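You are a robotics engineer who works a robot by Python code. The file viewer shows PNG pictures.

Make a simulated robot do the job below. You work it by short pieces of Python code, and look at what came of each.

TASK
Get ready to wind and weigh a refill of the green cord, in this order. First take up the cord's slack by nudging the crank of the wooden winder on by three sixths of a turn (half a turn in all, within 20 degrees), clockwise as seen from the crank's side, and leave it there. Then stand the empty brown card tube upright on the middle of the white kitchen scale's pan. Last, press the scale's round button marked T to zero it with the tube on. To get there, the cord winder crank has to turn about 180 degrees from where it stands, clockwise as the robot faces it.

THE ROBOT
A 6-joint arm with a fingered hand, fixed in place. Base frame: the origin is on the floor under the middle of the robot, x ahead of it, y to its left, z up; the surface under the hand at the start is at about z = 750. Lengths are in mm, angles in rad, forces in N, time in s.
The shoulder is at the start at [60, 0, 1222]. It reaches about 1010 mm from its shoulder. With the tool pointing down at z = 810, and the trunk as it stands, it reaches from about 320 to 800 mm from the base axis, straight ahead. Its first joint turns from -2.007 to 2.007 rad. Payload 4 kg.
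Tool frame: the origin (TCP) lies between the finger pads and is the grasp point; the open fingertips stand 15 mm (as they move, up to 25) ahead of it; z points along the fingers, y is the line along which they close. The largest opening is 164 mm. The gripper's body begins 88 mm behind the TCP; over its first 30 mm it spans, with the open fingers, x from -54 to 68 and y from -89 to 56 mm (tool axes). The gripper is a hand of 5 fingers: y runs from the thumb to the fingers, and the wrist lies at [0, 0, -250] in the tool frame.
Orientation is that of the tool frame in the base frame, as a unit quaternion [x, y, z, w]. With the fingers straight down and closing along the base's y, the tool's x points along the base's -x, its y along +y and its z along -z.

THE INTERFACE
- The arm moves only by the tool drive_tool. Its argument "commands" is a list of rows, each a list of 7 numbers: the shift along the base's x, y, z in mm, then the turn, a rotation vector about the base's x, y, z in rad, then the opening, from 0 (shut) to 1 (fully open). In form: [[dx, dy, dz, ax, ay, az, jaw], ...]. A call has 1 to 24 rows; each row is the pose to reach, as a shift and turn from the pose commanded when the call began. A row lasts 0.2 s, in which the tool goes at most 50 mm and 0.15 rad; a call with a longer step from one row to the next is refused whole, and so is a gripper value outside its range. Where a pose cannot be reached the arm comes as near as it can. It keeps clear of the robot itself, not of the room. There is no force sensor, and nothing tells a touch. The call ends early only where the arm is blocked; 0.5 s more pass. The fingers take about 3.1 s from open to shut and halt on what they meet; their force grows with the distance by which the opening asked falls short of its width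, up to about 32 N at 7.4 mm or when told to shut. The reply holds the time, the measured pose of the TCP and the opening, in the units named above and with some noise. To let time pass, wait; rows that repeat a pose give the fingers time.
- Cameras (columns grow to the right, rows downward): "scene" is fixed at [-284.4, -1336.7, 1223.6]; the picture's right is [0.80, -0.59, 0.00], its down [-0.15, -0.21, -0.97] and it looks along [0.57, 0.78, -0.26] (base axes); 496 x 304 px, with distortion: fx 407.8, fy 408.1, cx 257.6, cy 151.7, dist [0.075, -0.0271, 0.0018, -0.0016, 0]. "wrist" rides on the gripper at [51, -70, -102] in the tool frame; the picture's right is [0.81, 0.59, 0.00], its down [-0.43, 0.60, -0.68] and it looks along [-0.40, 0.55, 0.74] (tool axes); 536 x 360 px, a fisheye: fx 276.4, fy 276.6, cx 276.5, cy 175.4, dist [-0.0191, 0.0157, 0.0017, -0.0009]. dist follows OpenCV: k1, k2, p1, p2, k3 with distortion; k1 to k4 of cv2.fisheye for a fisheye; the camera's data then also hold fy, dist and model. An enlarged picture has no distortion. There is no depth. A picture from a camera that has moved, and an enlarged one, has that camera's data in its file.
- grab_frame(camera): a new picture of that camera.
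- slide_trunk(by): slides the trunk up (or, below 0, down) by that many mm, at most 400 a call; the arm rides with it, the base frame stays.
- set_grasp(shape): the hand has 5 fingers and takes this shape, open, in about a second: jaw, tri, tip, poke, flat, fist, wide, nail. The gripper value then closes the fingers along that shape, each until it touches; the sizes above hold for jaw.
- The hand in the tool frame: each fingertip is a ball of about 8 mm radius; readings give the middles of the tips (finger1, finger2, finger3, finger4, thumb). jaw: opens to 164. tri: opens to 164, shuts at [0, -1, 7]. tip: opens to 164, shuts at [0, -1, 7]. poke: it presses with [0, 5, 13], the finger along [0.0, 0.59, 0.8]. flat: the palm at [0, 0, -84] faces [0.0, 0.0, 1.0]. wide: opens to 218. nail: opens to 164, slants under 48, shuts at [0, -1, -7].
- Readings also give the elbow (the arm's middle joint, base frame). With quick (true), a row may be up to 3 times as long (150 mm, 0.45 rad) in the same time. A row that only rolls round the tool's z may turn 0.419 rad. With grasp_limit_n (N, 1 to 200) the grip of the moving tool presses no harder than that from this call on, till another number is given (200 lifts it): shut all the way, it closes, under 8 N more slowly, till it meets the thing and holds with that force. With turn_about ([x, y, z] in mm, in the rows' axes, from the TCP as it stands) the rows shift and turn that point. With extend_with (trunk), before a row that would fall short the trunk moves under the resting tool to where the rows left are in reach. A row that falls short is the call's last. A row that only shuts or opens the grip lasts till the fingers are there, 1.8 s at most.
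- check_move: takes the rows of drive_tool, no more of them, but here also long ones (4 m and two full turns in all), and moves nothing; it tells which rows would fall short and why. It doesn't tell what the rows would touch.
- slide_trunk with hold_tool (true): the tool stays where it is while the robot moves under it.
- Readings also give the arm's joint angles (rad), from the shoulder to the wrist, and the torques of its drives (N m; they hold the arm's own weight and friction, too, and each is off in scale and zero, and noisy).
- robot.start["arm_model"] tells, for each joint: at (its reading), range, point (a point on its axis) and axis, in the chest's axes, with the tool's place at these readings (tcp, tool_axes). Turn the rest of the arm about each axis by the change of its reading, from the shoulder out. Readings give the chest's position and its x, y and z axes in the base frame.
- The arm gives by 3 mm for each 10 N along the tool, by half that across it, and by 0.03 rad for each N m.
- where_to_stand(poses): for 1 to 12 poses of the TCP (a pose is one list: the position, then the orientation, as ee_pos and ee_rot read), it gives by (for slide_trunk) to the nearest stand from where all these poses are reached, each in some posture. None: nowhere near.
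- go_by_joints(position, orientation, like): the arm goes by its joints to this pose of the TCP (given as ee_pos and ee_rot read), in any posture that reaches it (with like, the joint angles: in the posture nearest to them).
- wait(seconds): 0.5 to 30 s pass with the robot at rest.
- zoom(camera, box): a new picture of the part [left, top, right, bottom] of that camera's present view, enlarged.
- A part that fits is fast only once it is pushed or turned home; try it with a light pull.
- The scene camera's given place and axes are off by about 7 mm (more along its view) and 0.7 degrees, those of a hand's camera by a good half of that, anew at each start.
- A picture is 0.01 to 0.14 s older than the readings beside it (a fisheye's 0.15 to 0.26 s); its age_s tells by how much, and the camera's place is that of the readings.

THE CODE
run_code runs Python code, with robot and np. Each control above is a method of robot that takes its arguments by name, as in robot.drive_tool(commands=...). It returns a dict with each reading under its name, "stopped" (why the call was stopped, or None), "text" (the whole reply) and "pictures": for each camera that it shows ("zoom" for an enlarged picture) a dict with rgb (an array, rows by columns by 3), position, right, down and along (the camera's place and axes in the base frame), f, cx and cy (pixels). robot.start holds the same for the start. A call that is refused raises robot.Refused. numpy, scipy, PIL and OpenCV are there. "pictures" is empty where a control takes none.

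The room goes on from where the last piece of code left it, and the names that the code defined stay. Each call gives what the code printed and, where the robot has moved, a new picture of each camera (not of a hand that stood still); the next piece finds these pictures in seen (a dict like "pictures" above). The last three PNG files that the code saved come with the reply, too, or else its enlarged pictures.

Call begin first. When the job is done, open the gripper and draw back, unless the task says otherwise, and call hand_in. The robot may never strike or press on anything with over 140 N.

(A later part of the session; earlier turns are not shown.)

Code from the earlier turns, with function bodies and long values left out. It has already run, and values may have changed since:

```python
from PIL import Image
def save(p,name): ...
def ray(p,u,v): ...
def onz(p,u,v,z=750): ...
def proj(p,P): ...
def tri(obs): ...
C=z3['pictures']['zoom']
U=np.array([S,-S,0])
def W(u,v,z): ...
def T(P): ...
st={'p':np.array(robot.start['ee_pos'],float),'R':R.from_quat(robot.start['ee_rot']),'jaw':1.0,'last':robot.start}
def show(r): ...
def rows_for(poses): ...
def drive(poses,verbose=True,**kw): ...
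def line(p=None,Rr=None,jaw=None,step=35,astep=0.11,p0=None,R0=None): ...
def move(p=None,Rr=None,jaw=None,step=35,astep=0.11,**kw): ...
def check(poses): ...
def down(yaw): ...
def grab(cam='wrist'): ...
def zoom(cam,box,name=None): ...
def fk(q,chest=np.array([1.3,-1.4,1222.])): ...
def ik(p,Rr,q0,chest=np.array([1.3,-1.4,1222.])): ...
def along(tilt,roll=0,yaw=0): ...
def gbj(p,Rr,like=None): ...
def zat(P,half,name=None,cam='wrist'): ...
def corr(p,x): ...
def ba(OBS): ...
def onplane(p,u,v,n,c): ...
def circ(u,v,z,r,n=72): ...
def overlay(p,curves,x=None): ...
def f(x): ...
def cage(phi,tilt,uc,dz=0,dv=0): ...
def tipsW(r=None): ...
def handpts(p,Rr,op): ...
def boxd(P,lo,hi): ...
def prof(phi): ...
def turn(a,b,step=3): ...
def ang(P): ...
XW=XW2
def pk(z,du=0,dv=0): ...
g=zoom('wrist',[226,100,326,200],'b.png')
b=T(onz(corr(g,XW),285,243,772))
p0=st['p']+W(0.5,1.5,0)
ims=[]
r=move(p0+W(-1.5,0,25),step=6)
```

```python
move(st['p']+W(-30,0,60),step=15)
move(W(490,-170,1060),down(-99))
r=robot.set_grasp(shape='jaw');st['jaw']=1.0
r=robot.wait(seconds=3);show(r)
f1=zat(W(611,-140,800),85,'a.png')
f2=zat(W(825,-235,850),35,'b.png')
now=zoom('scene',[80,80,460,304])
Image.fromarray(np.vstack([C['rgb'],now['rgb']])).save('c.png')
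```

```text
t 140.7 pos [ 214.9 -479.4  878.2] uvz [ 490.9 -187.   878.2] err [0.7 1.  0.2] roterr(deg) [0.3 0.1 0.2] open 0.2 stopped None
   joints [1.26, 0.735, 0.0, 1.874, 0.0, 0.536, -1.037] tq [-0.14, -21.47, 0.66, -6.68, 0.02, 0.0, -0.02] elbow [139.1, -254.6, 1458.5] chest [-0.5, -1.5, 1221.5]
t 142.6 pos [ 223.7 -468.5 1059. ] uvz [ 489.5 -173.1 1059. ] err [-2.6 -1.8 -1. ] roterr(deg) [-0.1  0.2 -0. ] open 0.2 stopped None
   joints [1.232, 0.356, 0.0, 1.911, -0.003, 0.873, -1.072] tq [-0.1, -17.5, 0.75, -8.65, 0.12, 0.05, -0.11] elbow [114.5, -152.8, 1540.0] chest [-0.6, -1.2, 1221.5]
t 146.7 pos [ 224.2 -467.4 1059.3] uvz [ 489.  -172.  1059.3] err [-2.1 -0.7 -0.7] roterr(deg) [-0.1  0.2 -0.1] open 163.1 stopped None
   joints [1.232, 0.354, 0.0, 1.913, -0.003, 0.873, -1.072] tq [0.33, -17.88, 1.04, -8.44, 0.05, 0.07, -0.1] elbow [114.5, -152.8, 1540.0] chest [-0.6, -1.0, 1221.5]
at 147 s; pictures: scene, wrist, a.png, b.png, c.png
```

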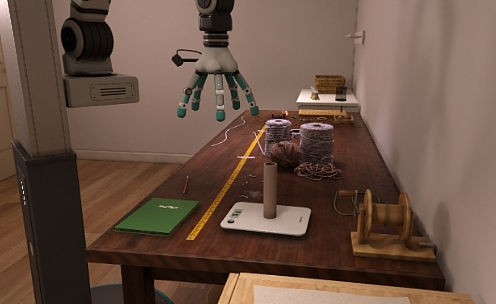

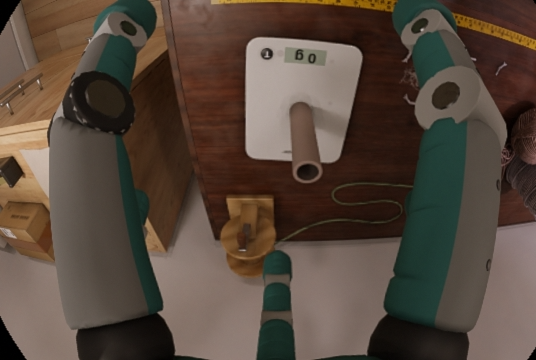

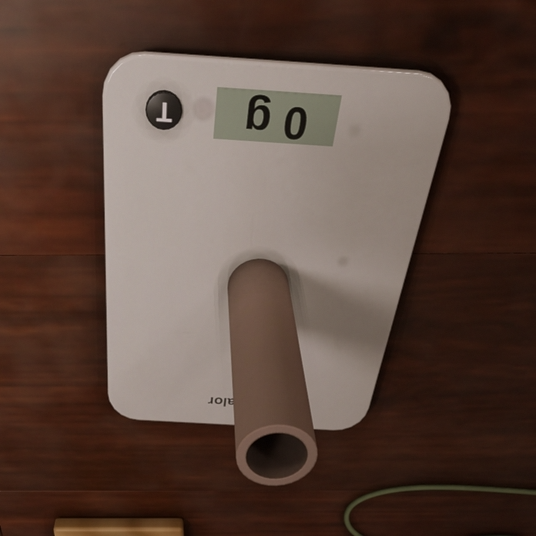

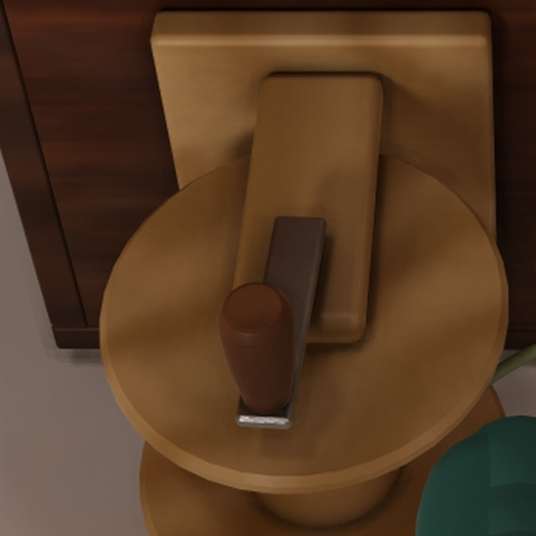

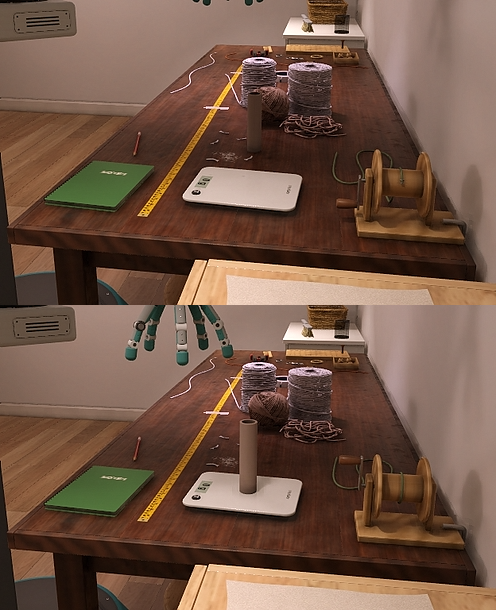

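```python
a=T(onplane(corr(f2,XW),264,420,U,824));b=T(onplane(corr(f2,XW),301,217,U,824));d=a-b
print('crank angle',np.degrees(np.arctan2(d[1],-d[2]))%360)
t=T(onz(corr(f1,XW),276,455,913));print('tube top',t,'off the pan middle',np.hypot(t[0]-611.3,t[1]+139.8))
print('T',T(onz(corr(f1,XW),164,110,770)))
```

```text
crank angle 183.77840917680567
tube top [ 617.6 -139.   913. ] off the pan middle 6.393523722623862
T [ 521.  -187.6  770. ]
at 147 s; pictures: none, as the robot has not moved
```

Request:
hand_in()

```text
Handed in.
```

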